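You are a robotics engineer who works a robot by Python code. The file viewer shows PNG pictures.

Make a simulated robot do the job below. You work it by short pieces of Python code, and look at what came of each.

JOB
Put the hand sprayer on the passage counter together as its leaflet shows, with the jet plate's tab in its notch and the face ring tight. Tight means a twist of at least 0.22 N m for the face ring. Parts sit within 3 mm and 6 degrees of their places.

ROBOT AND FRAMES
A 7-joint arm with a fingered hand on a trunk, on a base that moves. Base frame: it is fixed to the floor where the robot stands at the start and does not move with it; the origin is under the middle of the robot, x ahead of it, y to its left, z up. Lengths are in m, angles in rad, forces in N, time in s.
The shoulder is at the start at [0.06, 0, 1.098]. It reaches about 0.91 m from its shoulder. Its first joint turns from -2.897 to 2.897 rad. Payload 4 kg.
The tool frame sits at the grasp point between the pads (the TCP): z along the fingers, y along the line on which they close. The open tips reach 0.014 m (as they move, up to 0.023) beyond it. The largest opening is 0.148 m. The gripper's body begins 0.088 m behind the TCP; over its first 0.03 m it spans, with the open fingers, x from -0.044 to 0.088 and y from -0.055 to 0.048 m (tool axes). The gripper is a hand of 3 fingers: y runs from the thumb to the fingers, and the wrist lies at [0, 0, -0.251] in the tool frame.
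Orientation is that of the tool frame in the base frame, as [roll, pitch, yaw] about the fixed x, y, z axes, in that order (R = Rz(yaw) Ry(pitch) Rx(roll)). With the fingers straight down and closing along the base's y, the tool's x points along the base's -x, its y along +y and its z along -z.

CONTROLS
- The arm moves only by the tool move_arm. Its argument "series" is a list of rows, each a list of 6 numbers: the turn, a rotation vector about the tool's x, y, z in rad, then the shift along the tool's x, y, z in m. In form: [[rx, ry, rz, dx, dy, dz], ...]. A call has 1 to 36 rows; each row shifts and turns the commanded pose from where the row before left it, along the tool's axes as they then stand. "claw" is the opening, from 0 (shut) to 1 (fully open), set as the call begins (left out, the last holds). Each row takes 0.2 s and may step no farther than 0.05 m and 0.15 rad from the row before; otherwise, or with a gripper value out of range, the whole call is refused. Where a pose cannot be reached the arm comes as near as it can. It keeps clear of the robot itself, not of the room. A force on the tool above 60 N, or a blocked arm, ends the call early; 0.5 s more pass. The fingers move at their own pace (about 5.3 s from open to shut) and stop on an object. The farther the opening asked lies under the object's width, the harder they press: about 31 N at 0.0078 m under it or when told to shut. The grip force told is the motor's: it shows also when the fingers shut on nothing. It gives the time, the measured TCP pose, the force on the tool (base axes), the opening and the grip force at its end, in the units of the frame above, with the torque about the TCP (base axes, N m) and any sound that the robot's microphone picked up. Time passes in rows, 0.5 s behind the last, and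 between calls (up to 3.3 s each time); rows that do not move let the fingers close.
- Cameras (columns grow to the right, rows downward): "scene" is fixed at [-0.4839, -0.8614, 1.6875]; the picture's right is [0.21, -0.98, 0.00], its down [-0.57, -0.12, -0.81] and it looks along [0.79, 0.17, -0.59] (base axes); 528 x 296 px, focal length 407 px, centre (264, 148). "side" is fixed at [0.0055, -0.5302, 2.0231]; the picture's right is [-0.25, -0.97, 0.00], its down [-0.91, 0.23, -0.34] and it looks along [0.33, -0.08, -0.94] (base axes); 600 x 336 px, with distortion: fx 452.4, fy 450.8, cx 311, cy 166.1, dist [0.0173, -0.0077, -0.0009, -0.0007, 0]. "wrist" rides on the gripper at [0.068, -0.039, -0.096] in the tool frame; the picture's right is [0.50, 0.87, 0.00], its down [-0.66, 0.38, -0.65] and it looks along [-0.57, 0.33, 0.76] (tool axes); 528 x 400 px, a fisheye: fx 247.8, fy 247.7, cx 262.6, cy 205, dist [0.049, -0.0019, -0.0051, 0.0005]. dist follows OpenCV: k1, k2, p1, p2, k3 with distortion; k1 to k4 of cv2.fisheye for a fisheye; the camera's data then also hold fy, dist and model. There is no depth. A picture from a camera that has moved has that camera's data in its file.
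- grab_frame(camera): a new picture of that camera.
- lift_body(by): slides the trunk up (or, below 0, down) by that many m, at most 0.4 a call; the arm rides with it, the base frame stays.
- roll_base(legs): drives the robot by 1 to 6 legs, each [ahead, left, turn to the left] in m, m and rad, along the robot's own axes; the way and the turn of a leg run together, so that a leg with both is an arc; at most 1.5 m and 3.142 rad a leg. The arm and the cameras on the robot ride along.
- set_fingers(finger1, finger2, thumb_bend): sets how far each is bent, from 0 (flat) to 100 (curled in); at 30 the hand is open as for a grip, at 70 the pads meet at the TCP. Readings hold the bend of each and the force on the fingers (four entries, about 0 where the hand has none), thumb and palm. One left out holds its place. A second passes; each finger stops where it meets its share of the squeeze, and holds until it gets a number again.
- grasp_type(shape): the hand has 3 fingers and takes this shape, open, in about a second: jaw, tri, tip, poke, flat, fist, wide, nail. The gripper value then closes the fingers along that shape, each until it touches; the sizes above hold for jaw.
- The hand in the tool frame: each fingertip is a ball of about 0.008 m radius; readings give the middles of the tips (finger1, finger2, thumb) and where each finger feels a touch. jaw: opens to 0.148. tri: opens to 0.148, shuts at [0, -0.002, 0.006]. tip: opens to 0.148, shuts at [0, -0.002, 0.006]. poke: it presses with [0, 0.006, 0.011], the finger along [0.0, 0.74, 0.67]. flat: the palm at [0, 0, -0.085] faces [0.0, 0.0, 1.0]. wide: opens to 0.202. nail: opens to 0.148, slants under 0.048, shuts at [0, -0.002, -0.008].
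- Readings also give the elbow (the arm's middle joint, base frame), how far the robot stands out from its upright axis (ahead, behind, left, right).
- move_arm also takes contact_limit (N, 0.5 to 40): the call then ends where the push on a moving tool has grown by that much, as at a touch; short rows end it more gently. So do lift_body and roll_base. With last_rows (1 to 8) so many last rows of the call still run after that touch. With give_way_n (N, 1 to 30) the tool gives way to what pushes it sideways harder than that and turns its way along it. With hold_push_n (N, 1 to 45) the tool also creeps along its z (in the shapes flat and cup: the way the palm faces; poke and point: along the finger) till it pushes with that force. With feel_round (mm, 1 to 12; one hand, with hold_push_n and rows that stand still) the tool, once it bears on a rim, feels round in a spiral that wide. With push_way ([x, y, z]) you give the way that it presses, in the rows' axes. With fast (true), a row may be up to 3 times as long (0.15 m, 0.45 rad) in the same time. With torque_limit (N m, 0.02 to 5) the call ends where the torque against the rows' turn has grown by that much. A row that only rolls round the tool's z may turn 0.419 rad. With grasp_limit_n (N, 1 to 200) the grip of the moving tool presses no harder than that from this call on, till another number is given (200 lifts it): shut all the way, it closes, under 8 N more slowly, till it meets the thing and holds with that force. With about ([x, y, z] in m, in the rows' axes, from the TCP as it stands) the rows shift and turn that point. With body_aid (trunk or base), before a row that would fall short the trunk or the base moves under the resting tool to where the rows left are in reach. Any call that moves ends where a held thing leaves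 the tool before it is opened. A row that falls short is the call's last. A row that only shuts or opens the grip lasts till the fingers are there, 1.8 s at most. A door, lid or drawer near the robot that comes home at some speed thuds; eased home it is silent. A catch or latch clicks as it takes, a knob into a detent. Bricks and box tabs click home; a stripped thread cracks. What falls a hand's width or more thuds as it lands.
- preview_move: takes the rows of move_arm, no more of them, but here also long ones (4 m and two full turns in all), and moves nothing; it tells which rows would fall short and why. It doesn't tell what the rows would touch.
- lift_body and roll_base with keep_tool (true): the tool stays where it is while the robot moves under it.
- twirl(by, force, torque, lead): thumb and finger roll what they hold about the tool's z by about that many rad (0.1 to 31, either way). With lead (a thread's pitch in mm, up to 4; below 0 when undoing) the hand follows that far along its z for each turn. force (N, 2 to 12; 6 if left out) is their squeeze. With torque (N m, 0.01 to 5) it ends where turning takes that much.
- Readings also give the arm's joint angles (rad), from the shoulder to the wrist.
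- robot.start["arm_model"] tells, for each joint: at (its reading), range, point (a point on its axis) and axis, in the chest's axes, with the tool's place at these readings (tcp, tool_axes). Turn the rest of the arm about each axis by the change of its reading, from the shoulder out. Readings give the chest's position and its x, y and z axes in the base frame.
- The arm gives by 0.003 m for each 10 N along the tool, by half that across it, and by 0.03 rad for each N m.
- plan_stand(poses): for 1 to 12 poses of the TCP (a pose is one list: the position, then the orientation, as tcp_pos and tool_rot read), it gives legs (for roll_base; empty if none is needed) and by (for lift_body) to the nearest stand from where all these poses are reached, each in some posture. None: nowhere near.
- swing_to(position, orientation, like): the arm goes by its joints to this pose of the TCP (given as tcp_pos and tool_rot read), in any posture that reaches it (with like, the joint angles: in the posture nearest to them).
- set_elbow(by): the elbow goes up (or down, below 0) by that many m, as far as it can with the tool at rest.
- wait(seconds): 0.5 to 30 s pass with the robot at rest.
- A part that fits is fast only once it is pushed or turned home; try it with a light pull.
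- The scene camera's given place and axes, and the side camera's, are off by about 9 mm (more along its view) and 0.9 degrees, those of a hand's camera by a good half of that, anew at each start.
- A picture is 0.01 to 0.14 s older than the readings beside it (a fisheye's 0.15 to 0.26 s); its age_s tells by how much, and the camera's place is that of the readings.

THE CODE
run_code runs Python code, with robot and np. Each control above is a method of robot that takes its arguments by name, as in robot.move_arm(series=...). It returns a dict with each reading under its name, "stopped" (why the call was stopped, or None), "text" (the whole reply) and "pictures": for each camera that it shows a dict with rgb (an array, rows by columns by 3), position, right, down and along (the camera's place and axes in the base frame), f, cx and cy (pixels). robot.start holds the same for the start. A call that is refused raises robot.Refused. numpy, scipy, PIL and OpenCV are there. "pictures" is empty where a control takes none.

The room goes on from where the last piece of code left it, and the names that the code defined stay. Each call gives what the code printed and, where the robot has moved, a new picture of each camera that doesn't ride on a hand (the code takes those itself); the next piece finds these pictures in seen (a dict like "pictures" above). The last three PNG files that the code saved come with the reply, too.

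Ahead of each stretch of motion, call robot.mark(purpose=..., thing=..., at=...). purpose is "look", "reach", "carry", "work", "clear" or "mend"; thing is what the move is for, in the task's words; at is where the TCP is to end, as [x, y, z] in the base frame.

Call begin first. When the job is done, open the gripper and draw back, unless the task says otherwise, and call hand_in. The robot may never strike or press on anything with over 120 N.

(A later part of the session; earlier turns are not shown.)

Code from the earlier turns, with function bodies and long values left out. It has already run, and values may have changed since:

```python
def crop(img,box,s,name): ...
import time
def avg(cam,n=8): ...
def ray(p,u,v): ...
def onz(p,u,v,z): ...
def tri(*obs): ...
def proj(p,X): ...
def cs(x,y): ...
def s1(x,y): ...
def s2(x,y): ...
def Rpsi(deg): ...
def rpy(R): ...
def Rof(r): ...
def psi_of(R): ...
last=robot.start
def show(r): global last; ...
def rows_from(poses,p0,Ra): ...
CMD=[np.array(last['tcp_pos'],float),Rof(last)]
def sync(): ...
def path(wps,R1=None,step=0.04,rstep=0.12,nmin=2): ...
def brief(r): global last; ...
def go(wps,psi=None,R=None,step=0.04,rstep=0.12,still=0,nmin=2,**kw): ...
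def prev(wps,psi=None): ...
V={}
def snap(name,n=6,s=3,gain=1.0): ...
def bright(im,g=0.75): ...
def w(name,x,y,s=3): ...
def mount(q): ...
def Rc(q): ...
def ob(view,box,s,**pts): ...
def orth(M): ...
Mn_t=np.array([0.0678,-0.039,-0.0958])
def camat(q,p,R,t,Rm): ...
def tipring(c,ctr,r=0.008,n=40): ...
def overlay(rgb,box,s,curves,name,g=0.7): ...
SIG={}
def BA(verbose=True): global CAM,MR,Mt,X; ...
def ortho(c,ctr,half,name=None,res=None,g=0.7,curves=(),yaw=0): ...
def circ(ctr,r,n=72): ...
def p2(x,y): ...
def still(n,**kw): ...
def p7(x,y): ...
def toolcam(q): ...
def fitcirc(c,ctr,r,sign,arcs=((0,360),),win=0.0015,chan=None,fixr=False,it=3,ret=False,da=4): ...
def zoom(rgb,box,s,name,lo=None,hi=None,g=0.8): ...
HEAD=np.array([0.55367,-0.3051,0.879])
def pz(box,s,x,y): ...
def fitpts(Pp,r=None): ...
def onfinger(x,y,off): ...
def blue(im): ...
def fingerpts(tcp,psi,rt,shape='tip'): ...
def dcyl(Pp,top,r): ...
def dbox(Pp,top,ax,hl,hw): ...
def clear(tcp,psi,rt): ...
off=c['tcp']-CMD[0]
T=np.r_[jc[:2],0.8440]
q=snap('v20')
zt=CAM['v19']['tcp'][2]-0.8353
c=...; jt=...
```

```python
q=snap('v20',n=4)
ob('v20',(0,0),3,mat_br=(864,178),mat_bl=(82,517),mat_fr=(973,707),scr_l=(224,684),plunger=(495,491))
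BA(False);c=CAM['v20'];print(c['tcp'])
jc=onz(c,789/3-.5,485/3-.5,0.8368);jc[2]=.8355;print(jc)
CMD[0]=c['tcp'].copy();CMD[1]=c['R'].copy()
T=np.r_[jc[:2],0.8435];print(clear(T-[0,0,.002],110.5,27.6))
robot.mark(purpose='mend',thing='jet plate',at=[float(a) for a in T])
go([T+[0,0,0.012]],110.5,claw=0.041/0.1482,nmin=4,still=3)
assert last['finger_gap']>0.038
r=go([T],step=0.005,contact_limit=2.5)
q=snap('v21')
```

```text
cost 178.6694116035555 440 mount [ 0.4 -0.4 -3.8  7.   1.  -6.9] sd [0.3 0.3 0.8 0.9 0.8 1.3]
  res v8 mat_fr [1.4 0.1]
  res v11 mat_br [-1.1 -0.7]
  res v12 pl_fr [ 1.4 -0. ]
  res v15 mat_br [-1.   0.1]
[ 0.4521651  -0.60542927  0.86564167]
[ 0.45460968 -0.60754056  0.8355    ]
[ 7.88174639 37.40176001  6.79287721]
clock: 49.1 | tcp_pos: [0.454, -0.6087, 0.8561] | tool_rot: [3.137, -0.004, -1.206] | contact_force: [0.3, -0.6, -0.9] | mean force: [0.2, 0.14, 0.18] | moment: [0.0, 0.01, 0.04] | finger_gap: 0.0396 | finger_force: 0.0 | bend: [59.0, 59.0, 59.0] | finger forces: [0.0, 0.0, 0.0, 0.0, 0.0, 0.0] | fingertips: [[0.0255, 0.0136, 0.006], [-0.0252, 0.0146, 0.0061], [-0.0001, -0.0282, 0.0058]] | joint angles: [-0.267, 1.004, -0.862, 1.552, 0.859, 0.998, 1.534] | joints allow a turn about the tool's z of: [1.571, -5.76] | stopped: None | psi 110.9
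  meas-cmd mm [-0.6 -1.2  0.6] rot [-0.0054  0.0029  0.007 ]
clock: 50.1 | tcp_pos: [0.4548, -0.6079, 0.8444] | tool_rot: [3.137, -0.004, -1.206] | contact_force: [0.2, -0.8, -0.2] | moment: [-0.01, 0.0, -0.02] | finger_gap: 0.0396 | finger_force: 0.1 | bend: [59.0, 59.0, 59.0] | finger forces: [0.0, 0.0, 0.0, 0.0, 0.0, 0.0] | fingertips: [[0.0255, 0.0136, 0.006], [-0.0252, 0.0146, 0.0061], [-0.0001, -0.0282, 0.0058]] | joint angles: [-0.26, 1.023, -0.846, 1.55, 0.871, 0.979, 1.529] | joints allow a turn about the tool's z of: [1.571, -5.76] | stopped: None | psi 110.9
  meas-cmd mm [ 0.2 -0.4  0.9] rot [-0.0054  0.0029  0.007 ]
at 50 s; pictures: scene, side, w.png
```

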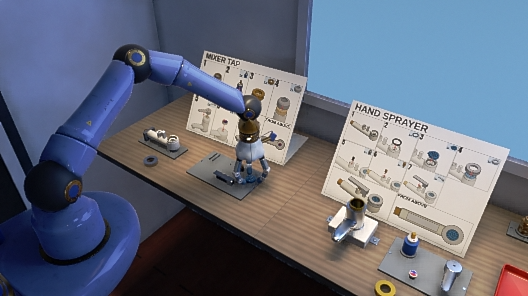

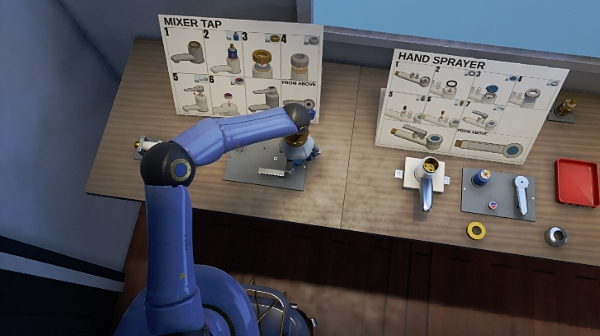

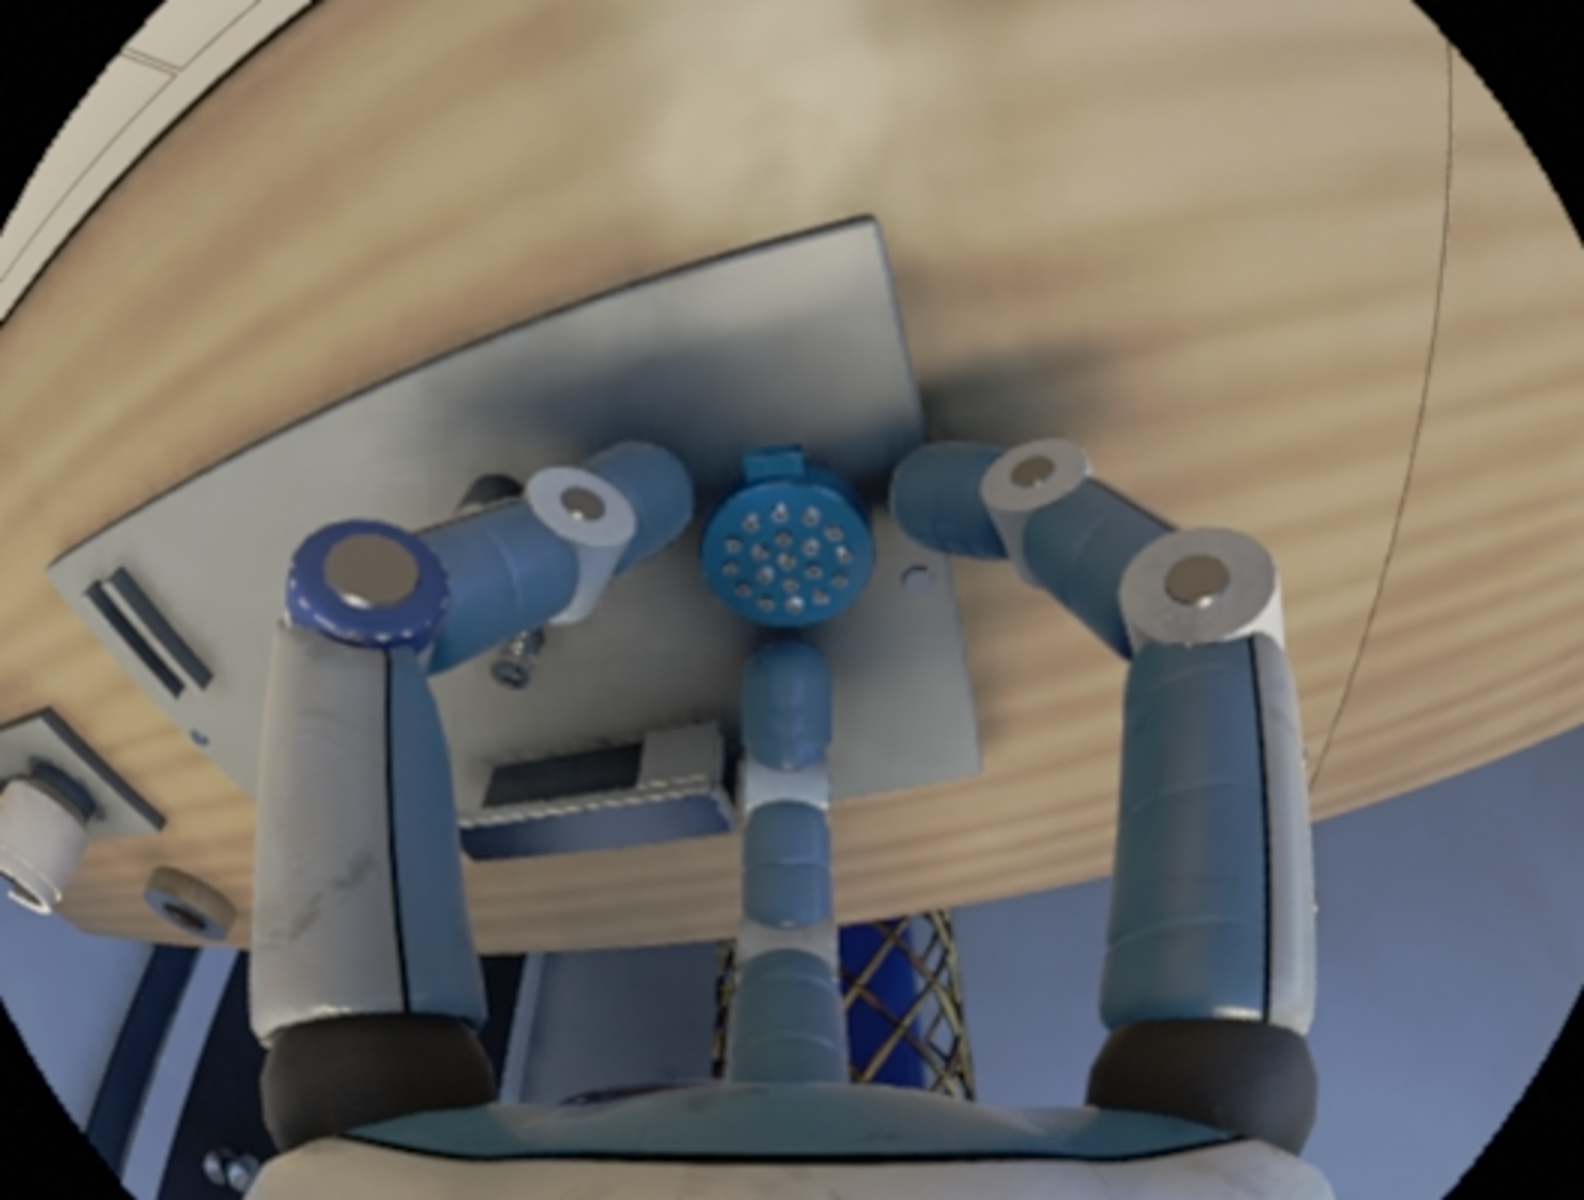

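```python
still(5,hold_push_n=3)
still(5,claw=0,grasp_limit_n=7,hold_push_n=2)
q=snap('v22')
```

```text
clock: 51.4 | tcp_pos: [0.4525, -0.6061, 0.8427] | tool_rot: [3.137, -0.004, -1.206] | contact_force: [0.1, 0.2, 2.3] | mean force: [0.04, 0.33, 2.38] | moment: [0.02, 0.03, -0.02] | finger_gap: 0.041 | finger_force: 0.0 | bend: [59.0, 59.0, 59.0] | finger forces: [1.0, 1.3, 0.0, 0.0, 0.3, 0.0] | fingertips: [[0.0255, 0.0136, 0.006], [-0.0252, 0.0146, 0.0061], [0.0003, -0.0287, 0.0059]] | touch: [[0.0237, 0.0138, 0.0145], [-0.0241, 0.0127, 0.0147], [-0.0028, -0.031, 0.0141]] | joint angles: [-0.258, 1.023, -0.845, 1.552, 0.873, 0.977, 1.527] | joints allow a turn about the tool's z of: [1.571, -5.76] | stopped: None | psi 110.9
clock: 53.4 | tcp_pos: [0.4528, -0.6063, 0.8423] | tool_rot: [3.137, -0.004, -1.206] | contact_force: [-0.1, 0.2, 2.2] | mean force: [-0.05, -0.07, 1.56] | moment: [-0.05, 0.03, 0.02] | finger_gap: 0.0289 | finger_force: 6.7 | bend: [63.0, 63.0, 62.0] | finger forces: [6.2, 6.5, 0.1, 0.2, 5.8, 0.0] | fingertips: [[0.0182, 0.0112, 0.0057], [-0.0193, 0.0109, 0.0051], [0.0004, -0.0209, 0.0049]] | touch: [[0.0121, 0.0092, 0.0073], [-0.0149, 0.0077, 0.007], [-0.0007, -0.0155, 0.0074]] | joint angles: [-0.258, 1.023, -0.845, 1.552, 0.873, 0.976, 1.527] | joints allow a turn about the tool's z of: [1.571, -5.76] | stopped: None | psi 110.9
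at 53 s; pictures: scene, side, w.png
```

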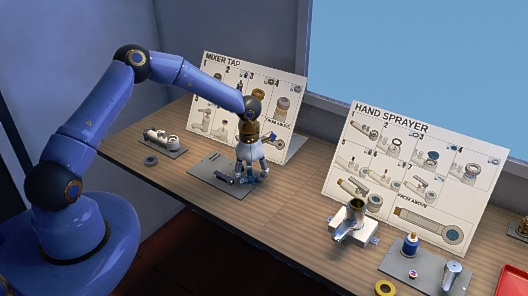

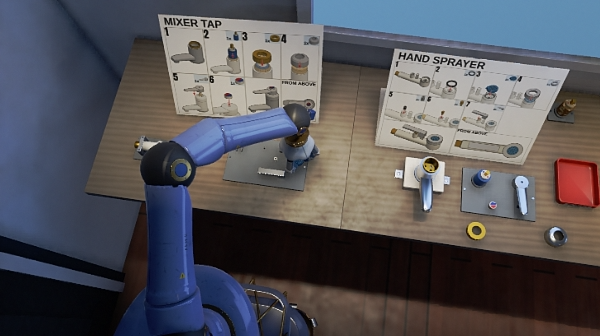

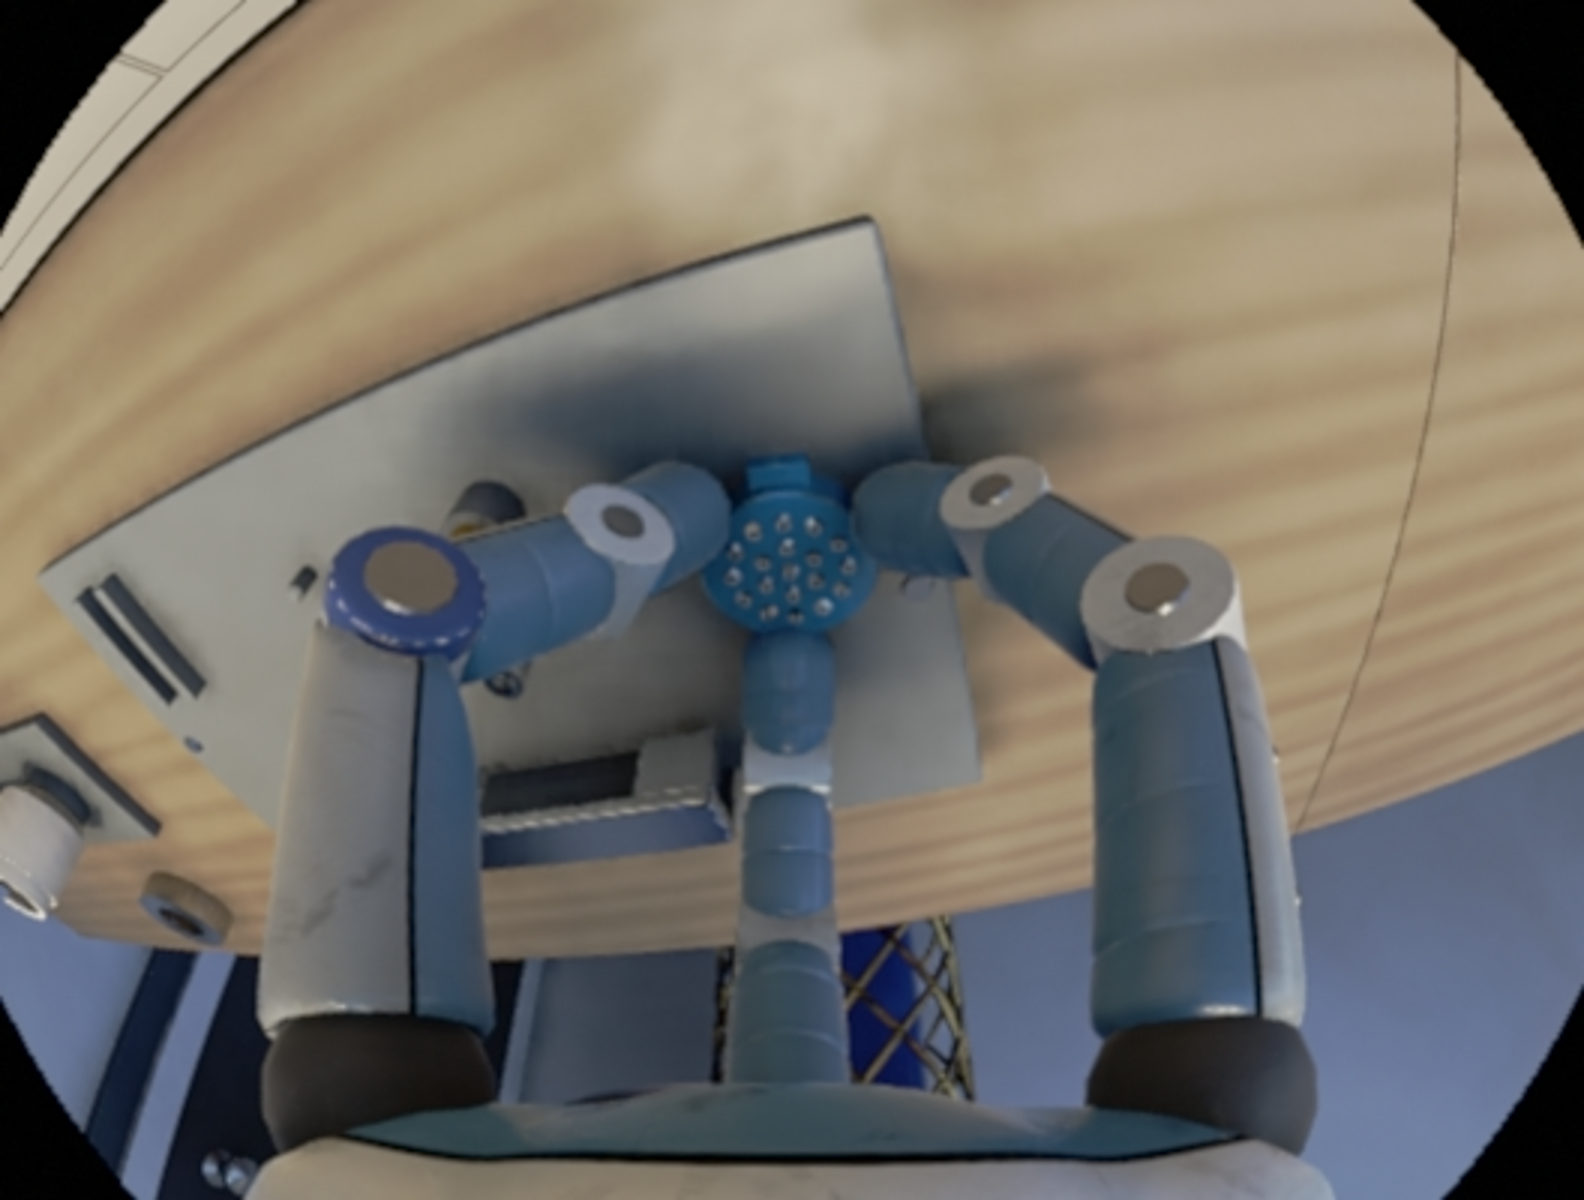

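```python
robot.mark(purpose='carry',thing='jet plate',at=[0.553,-0.3055,0.892])
go([CMD[0]+[0,0,0.010]],step=0.003)
q=snap('v23',n=3)
c=toolcam(q);jt,_=fitcirc(c,[-0.001,0.001,.0072],0.016,-1,arcs=((70,120),(180,230)),chan=blue,win=.002,fixr=True)
time.sleep(3)
q=snap('v23',n=6)
for v in ['v22','v23']:
    c=toolcam(V[v]);jt,_=fitcirc(c,[-0.001,0.001,.0072],0.016,-1,arcs=((70,120),(180,230)),chan=blue,win=.002,fixr=True)
ortho(c,jt,0.025,'a.png',curves=[.016],yaw=np.radians(-30))
```

```text
clock: 54.6 | tcp_pos: [0.4553, -0.6092, 0.8515] | tool_rot: [3.137, -0.004, -1.206] | contact_force: [0.4, 0.7, 0.2] | moment: [-0.03, 0.02, -0.01] | finger_gap: 0.0288 | finger_force: 7.1 | bend: [63.0, 63.0, 62.0] | finger forces: [5.2, 5.0, 0.1, 0.0, 5.0, 0.0] | fingertips: [[0.0182, 0.0112, 0.0057], [-0.0193, 0.0109, 0.0051], [0.0004, -0.0209, 0.0049]] | touch: [[0.0138, 0.0086, 0.0076], [-0.0142, 0.0083, 0.0076], [0.0, -0.0152, 0.0075]] | joint angles: [-0.262, 1.011, -0.853, 1.546, 0.86, 0.991, 1.534] | joints allow a turn about the tool's z of: [1.571, -5.76] | stopped: None | psi 110.9
  meas-cmd mm [ 2.5 -2.9 -0.8] rot [0. 0. 0.]
  circle [-0.79  0.63  7.2 ] dia 32.00 med res 0.07 26 / 26
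  circle [-1.35  0.94  7.2 ] dia 32.00 med res 0.05 26 / 26
  circle [-0.75  0.57  7.2 ] dia 32.00 med res 0.07 26 / 26
at 55 s; pictures: scene, side, w.png, a.png
```

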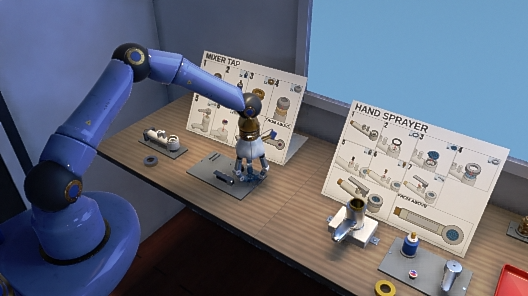

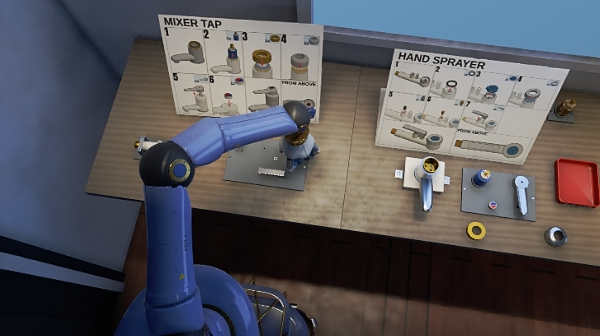

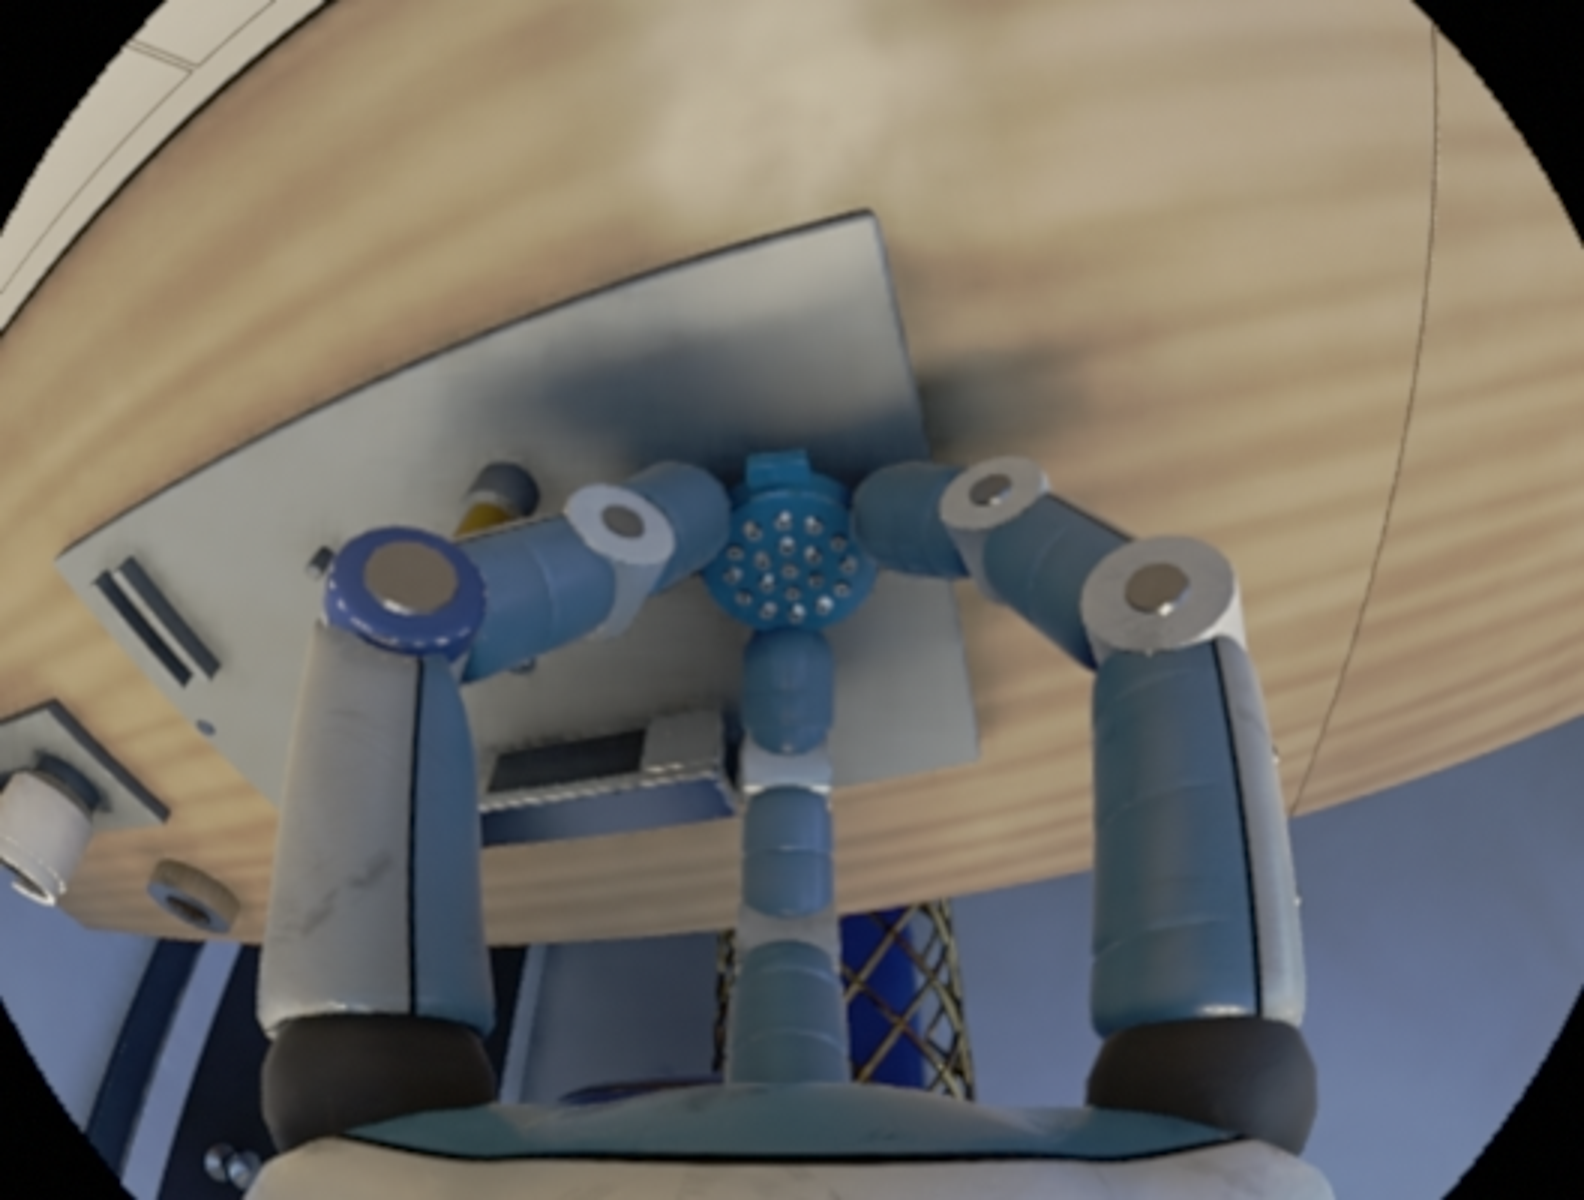

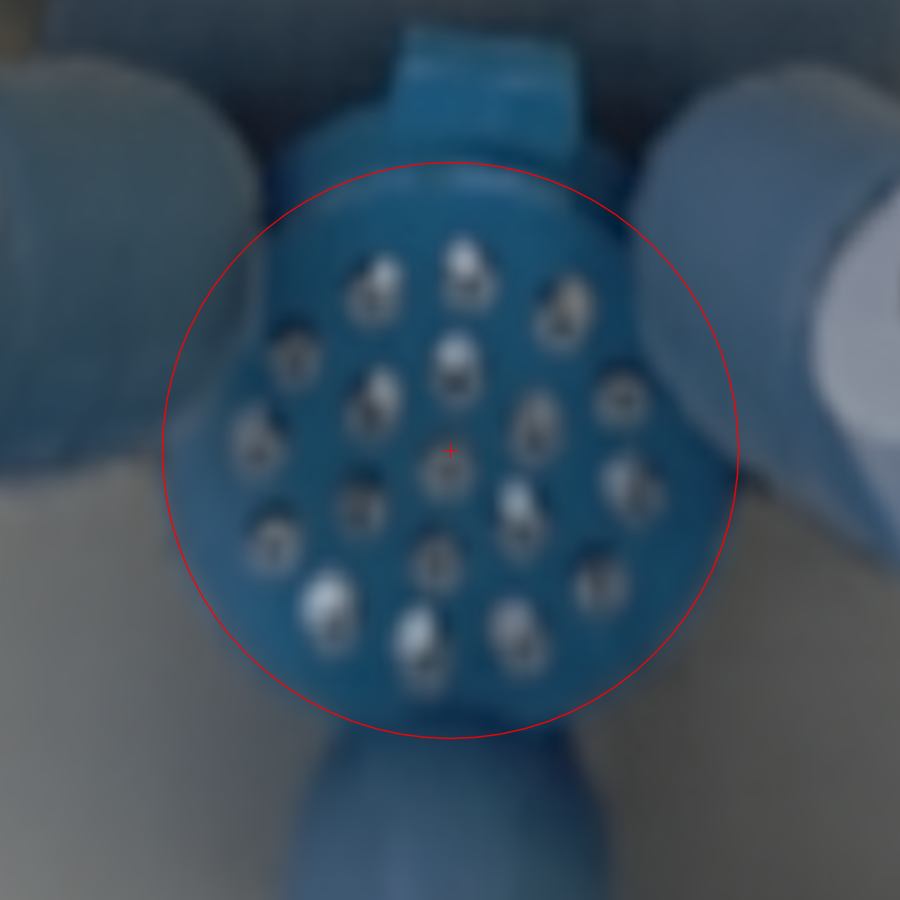

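```python
ob('v23',(0,0),3,mat_br=(872,213),mat_bl=(53,560),mat_fr=(980,762),scr_l=(205,727))
BA(False)
HEAD,_=fitcirc(CAM['v7'],np.r_[HEAD[:2],0.8782],0.0196,-1,arcs=((170,330),))
fitcirc(CAM['v11'],np.r_[HEAD[:2],0.8782],0.0168,1,arcs=((95,400),),win=.0015)
c=CAM['v23'];print(c['tcp']);CMD[0]=c['tcp'].copy();CMD[1]=c['R'].copy()
R=Rpsi(-149.6);T=np.r_[(HEAD-R@[-0.0007,0.0006,0])[:2],0.901];print(T)
go([CMD[0]+[0.001,0.004,0.035],[0.49,-0.50,0.92],T+[-0.006,-0.018,0.014],T],-149.6,step=0.03,rstep=0.1)
q=snap('v24',n=10)
zoom(q['rgb'],(205,100,320,225),9,'a.png',g=.7)
```

```text
cost 189.6348617894075 454 mount [ 0.3 -0.4 -3.7  7.   1.  -7.2] sd [0.3 0.3 0.8 0.9 0.8 1.3]
  res v8 mat_fr [1.4 0.1]
  res v11 mat_br [-1.  -0.7]
  res v12 pl_fr [ 1.4 -0. ]
  res v15 mat_br [-1.1  0.1]
  circle [ 552.99 -306.    878.2 ] dia 39.27 med res 0.05 40 / 40
  circle [ 553.29 -306.13  878.2 ] dia 32.69 med res 0.15 77 / 77
[ 0.45501728 -0.60806571  0.8496867 ]
[ 0.55328719 -0.30513263  0.901     ]
clock: 59.3 | tcp_pos: [0.5535, -0.3068, 0.9039] | tool_rot: [-3.139, -0.001, 0.524] | contact_force: [0.0, 0.5, 1.1] | moment: [-0.01, -0.04, -0.03] | finger_gap: 0.0288 | finger_force: 7.4 | bend: [63.0, 63.0, 62.0] | finger forces: [5.4, 5.2, 0.0, 0.0, 4.7, 0.1] | fingertips: [[0.0176, 0.0105, 0.0054], [-0.0193, 0.0109, 0.0051], [0.0004, -0.0209, 0.0049]] | touch: [[0.0127, 0.0093, 0.0081], [-0.0145, 0.0096, 0.0087], [-0.0004, -0.0147, 0.0078]] | joint angles: [-0.71, 0.747, -0.534, 1.606, 0.456, 0.915, 0.667] | joints allow a turn about the tool's z of: [2.793, -4.712] | stopped: None | psi -150.0
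  meas-cmd mm [ 0.2 -1.7  2.9] rot [ 0.0027  0.0004 -0.0066]
at 59 s; pictures: scene, side, w.png, a.png
```

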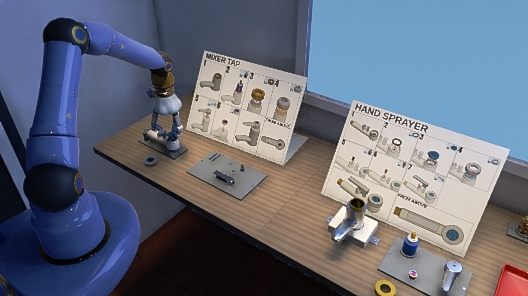

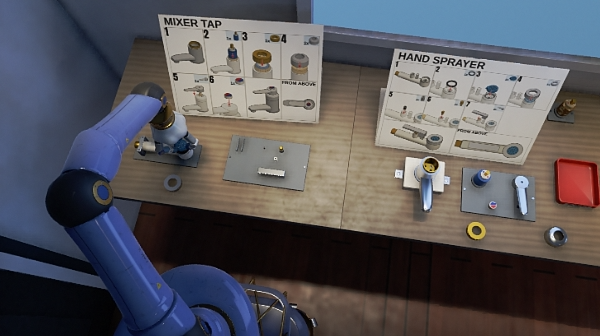

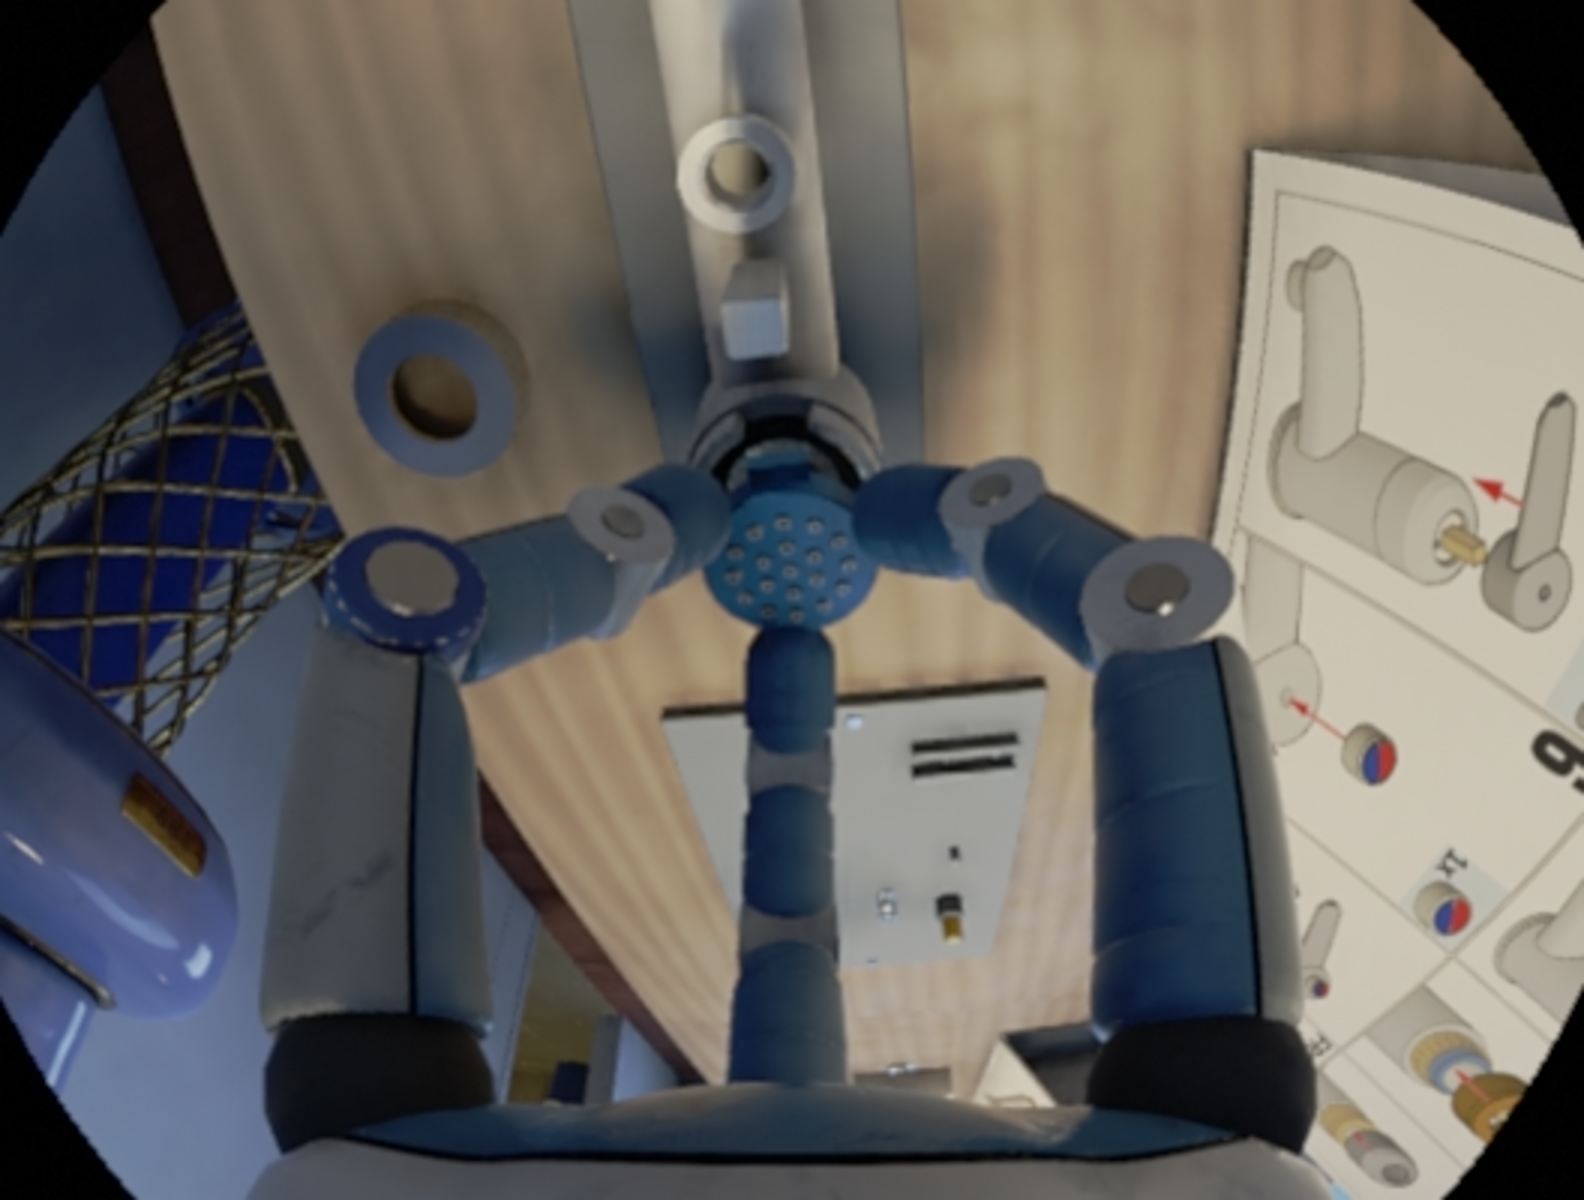

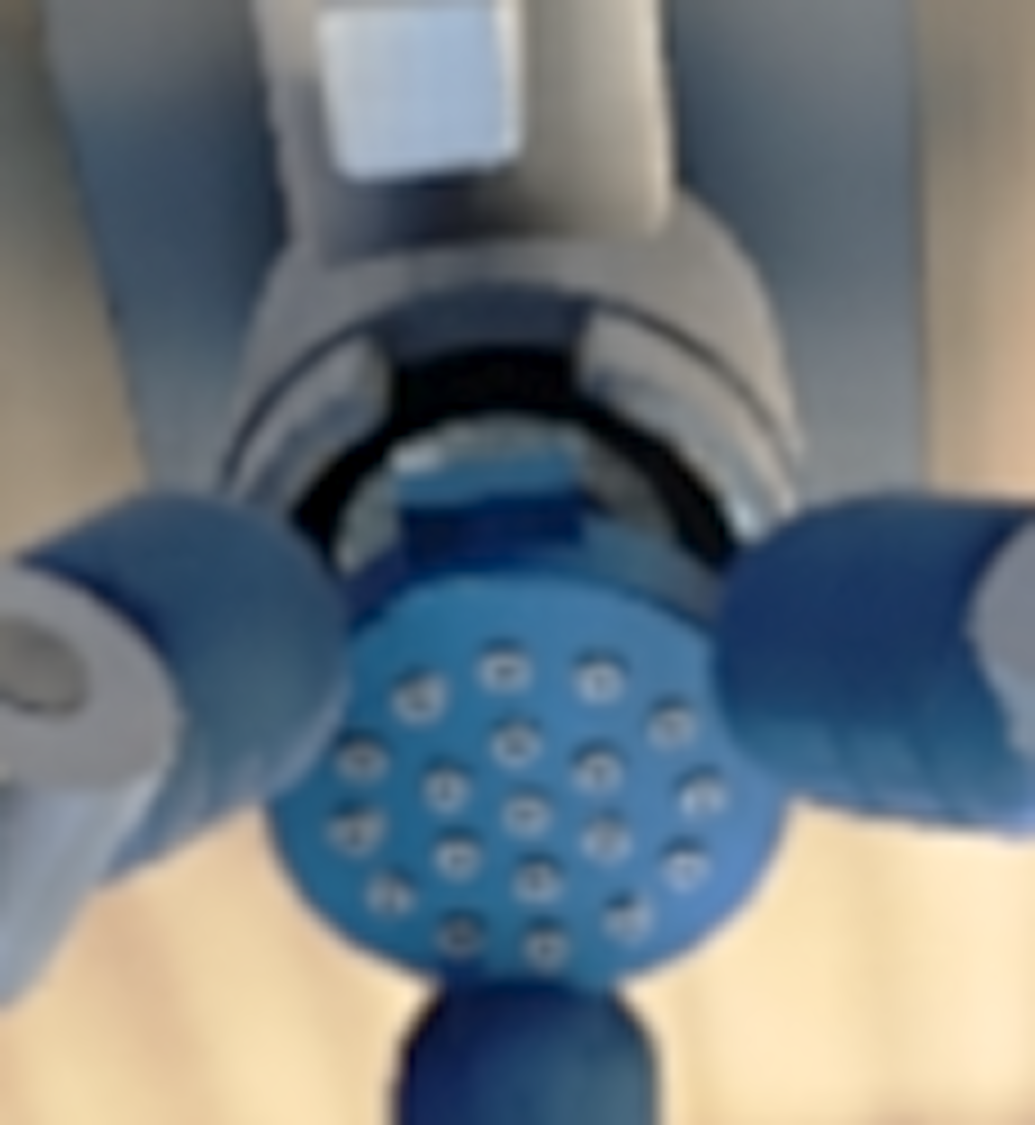

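```python
ob('v24',(0,0),3,mat_fl=(660,718),mat_bl=(1048,686),scr_l=(854,723),plunger=(953,939),bore=(736,175),ring=(435,397),mat_br=(992,955))
ob('v24',(205,100),9,post=(423,92),nto1=(355,396),nto2=(600,373))
for k in ['nto1','nto2']: SIG[('v24',k)]=0.7
BA(False);c=CAM['v24'];print(c['tcp'],psi_of(c['R']),c['R'][:,2])
HEAD,_=fitcirc(CAM['v7'],np.r_[HEAD[:2],0.8782],0.0196,-1,arcs=((170,330),))
ct=toolcam(V['v24']);jt,_=fitcirc(ct,[-0.001,0.001,.0076],0.016,1,arcs=((75,125),(178,225)),win=.002,fixr=True)
jp=c['tcp']+c['R']@jt;print(jp,(HEAD-jp)*1e3)
overlay(c['rgb'],(205,100,320,225),9,[proj(c,circ(HEAD,.0196)),proj(c,circ(HEAD,.0166)),proj(ct,circ(jt,.016)),proj(ct,circ(jt+[0,0,.008],.016))],'a.png',.6)
```

```text
cost 201.06669646308546 480 mount [ 0.4 -0.4 -3.8  6.9  0.9 -7.1] sd [0.3 0.3 0.8 0.9 0.8 1.3]
  res v3 pl_br [-0.2  0.9]
  res v8 mat_fr [1.4 0.1]
  res v11 mat_br [-1.  -0.7]
  res v12 pl_fr [ 1.4 -0. ]
  res v15 mat_br [-1.1  0.1]
  res v24 nto2 [-0.4 -1. ]
[ 0.55374748 -0.30671719  0.90391124] -150.06564835588316 [-4.85396111e-04  2.07487379e-03 -9.99997730e-01]
  circle [ 553.01 -305.99  878.2 ] dia 39.28 med res 0.05 40 / 40
  circle [-0.93  0.76  7.6 ] dia 32.00 med res 0.06 25 / 25
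[ 0.55331335 -0.30782086  0.89630915] [ -0.30834651   1.83569431 -18.10914826]
at 59 s; pictures: a.png
```

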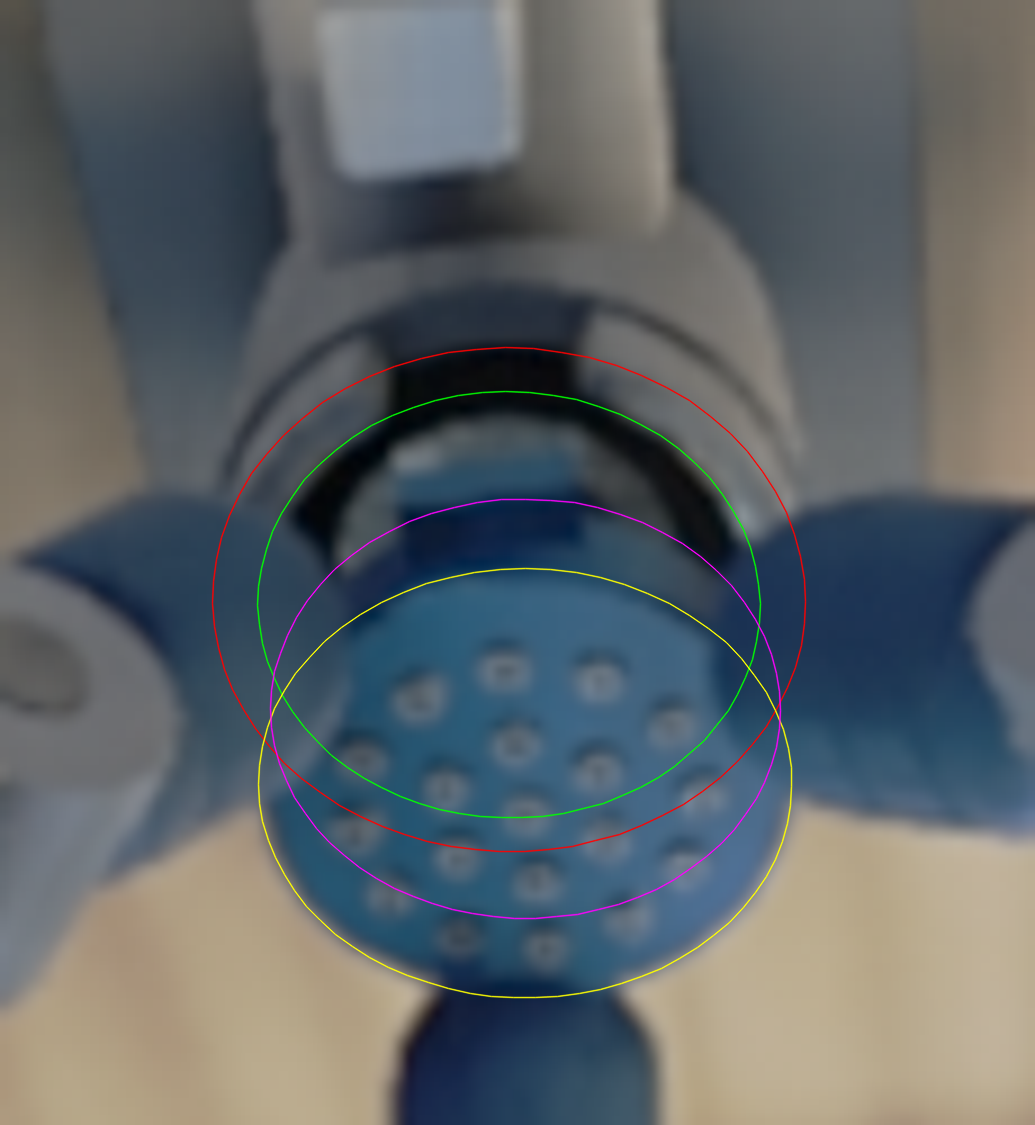

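```python
B=CMD[0]+[-0.0002,0.0017,0]
go([B+[0,0,-0.007]],-149.4,step=0.005)
go([B+[0,0,-0.016]],step=0.0012,contact_limit=2)
q=snap('v25',n=10);print(q['position']-q['R']@Mn_t)
zoom(q['rgb'],(205,100,320,225),9,'a.png',g=.6)
```

```text
clock: 60.0 | tcp_pos: [0.554, -0.3041, 0.8974] | tool_rot: [-3.141, -0.001, 0.531] | contact_force: [-0.8, -1.0, 0.5] | moment: [0.01, 0.01, -0.05] | finger_gap: 0.0288 | finger_force: 7.1 | bend: [63.0, 63.0, 62.0] | finger forces: [4.9, 5.4, 0.0, 0.1, 4.9, 0.0] | fingertips: [[0.0179, 0.0107, 0.0044], [-0.0193, 0.0109, 0.0051], [0.0004, -0.0209, 0.0049]] | touch: [[0.0131, 0.009, 0.0076], [-0.016, 0.0077, 0.0078], [-0.0005, -0.0148, 0.0068]] | joint angles: [-0.71, 0.756, -0.527, 1.611, 0.459, 0.901, 0.661] | joints allow a turn about the tool's z of: [2.793, -4.712] | stopped: None | psi -149.6
  meas-cmd mm [ 0.9 -0.7  3.4] rot [ 0.001  -0.0006 -0.0031]
clock: 62.3 | tcp_pos: [0.5531, -0.3037, 0.8918] | tool_rot: [-3.141, -0.001, 0.531] | contact_force: [-0.6, 0.0, 0.7] | moment: [0.01, -0.02, 0.04] | finger_gap: 0.0283 | finger_force: 5.2 | bend: [63.0, 63.0, 62.0] | finger forces: [4.3, 5.7, 0.0, 0.0, 4.2, 0.0] | fingertips: [[0.0182, 0.0097, 0.006], [-0.0193, 0.0109, 0.0051], [0.0, -0.0209, 0.0061]] | touch: [[0.0147, 0.0077, 0.0071], [-0.0142, 0.0097, 0.0084], [0.001, -0.0148, 0.0082]] | joint angles: [-0.723, 0.77, -0.545, 1.614, 0.483, 0.895, 0.644] | joints allow a turn about the tool's z of: [2.793, -4.712] | stopped in row 9: the force on the tool changed by as much as was asked; the commanded pose now lies on the row's line, as far along as the tool got | stopped: stopped in row 9: the force on the tool changed by as much as was asked; the commanded pose now lies on the row's line, as far along as the tool got | psi -149.6
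[ 0.55423933 -0.30436588  0.89240915]
at 62 s; pictures: scene, side, w.png, a.png
```

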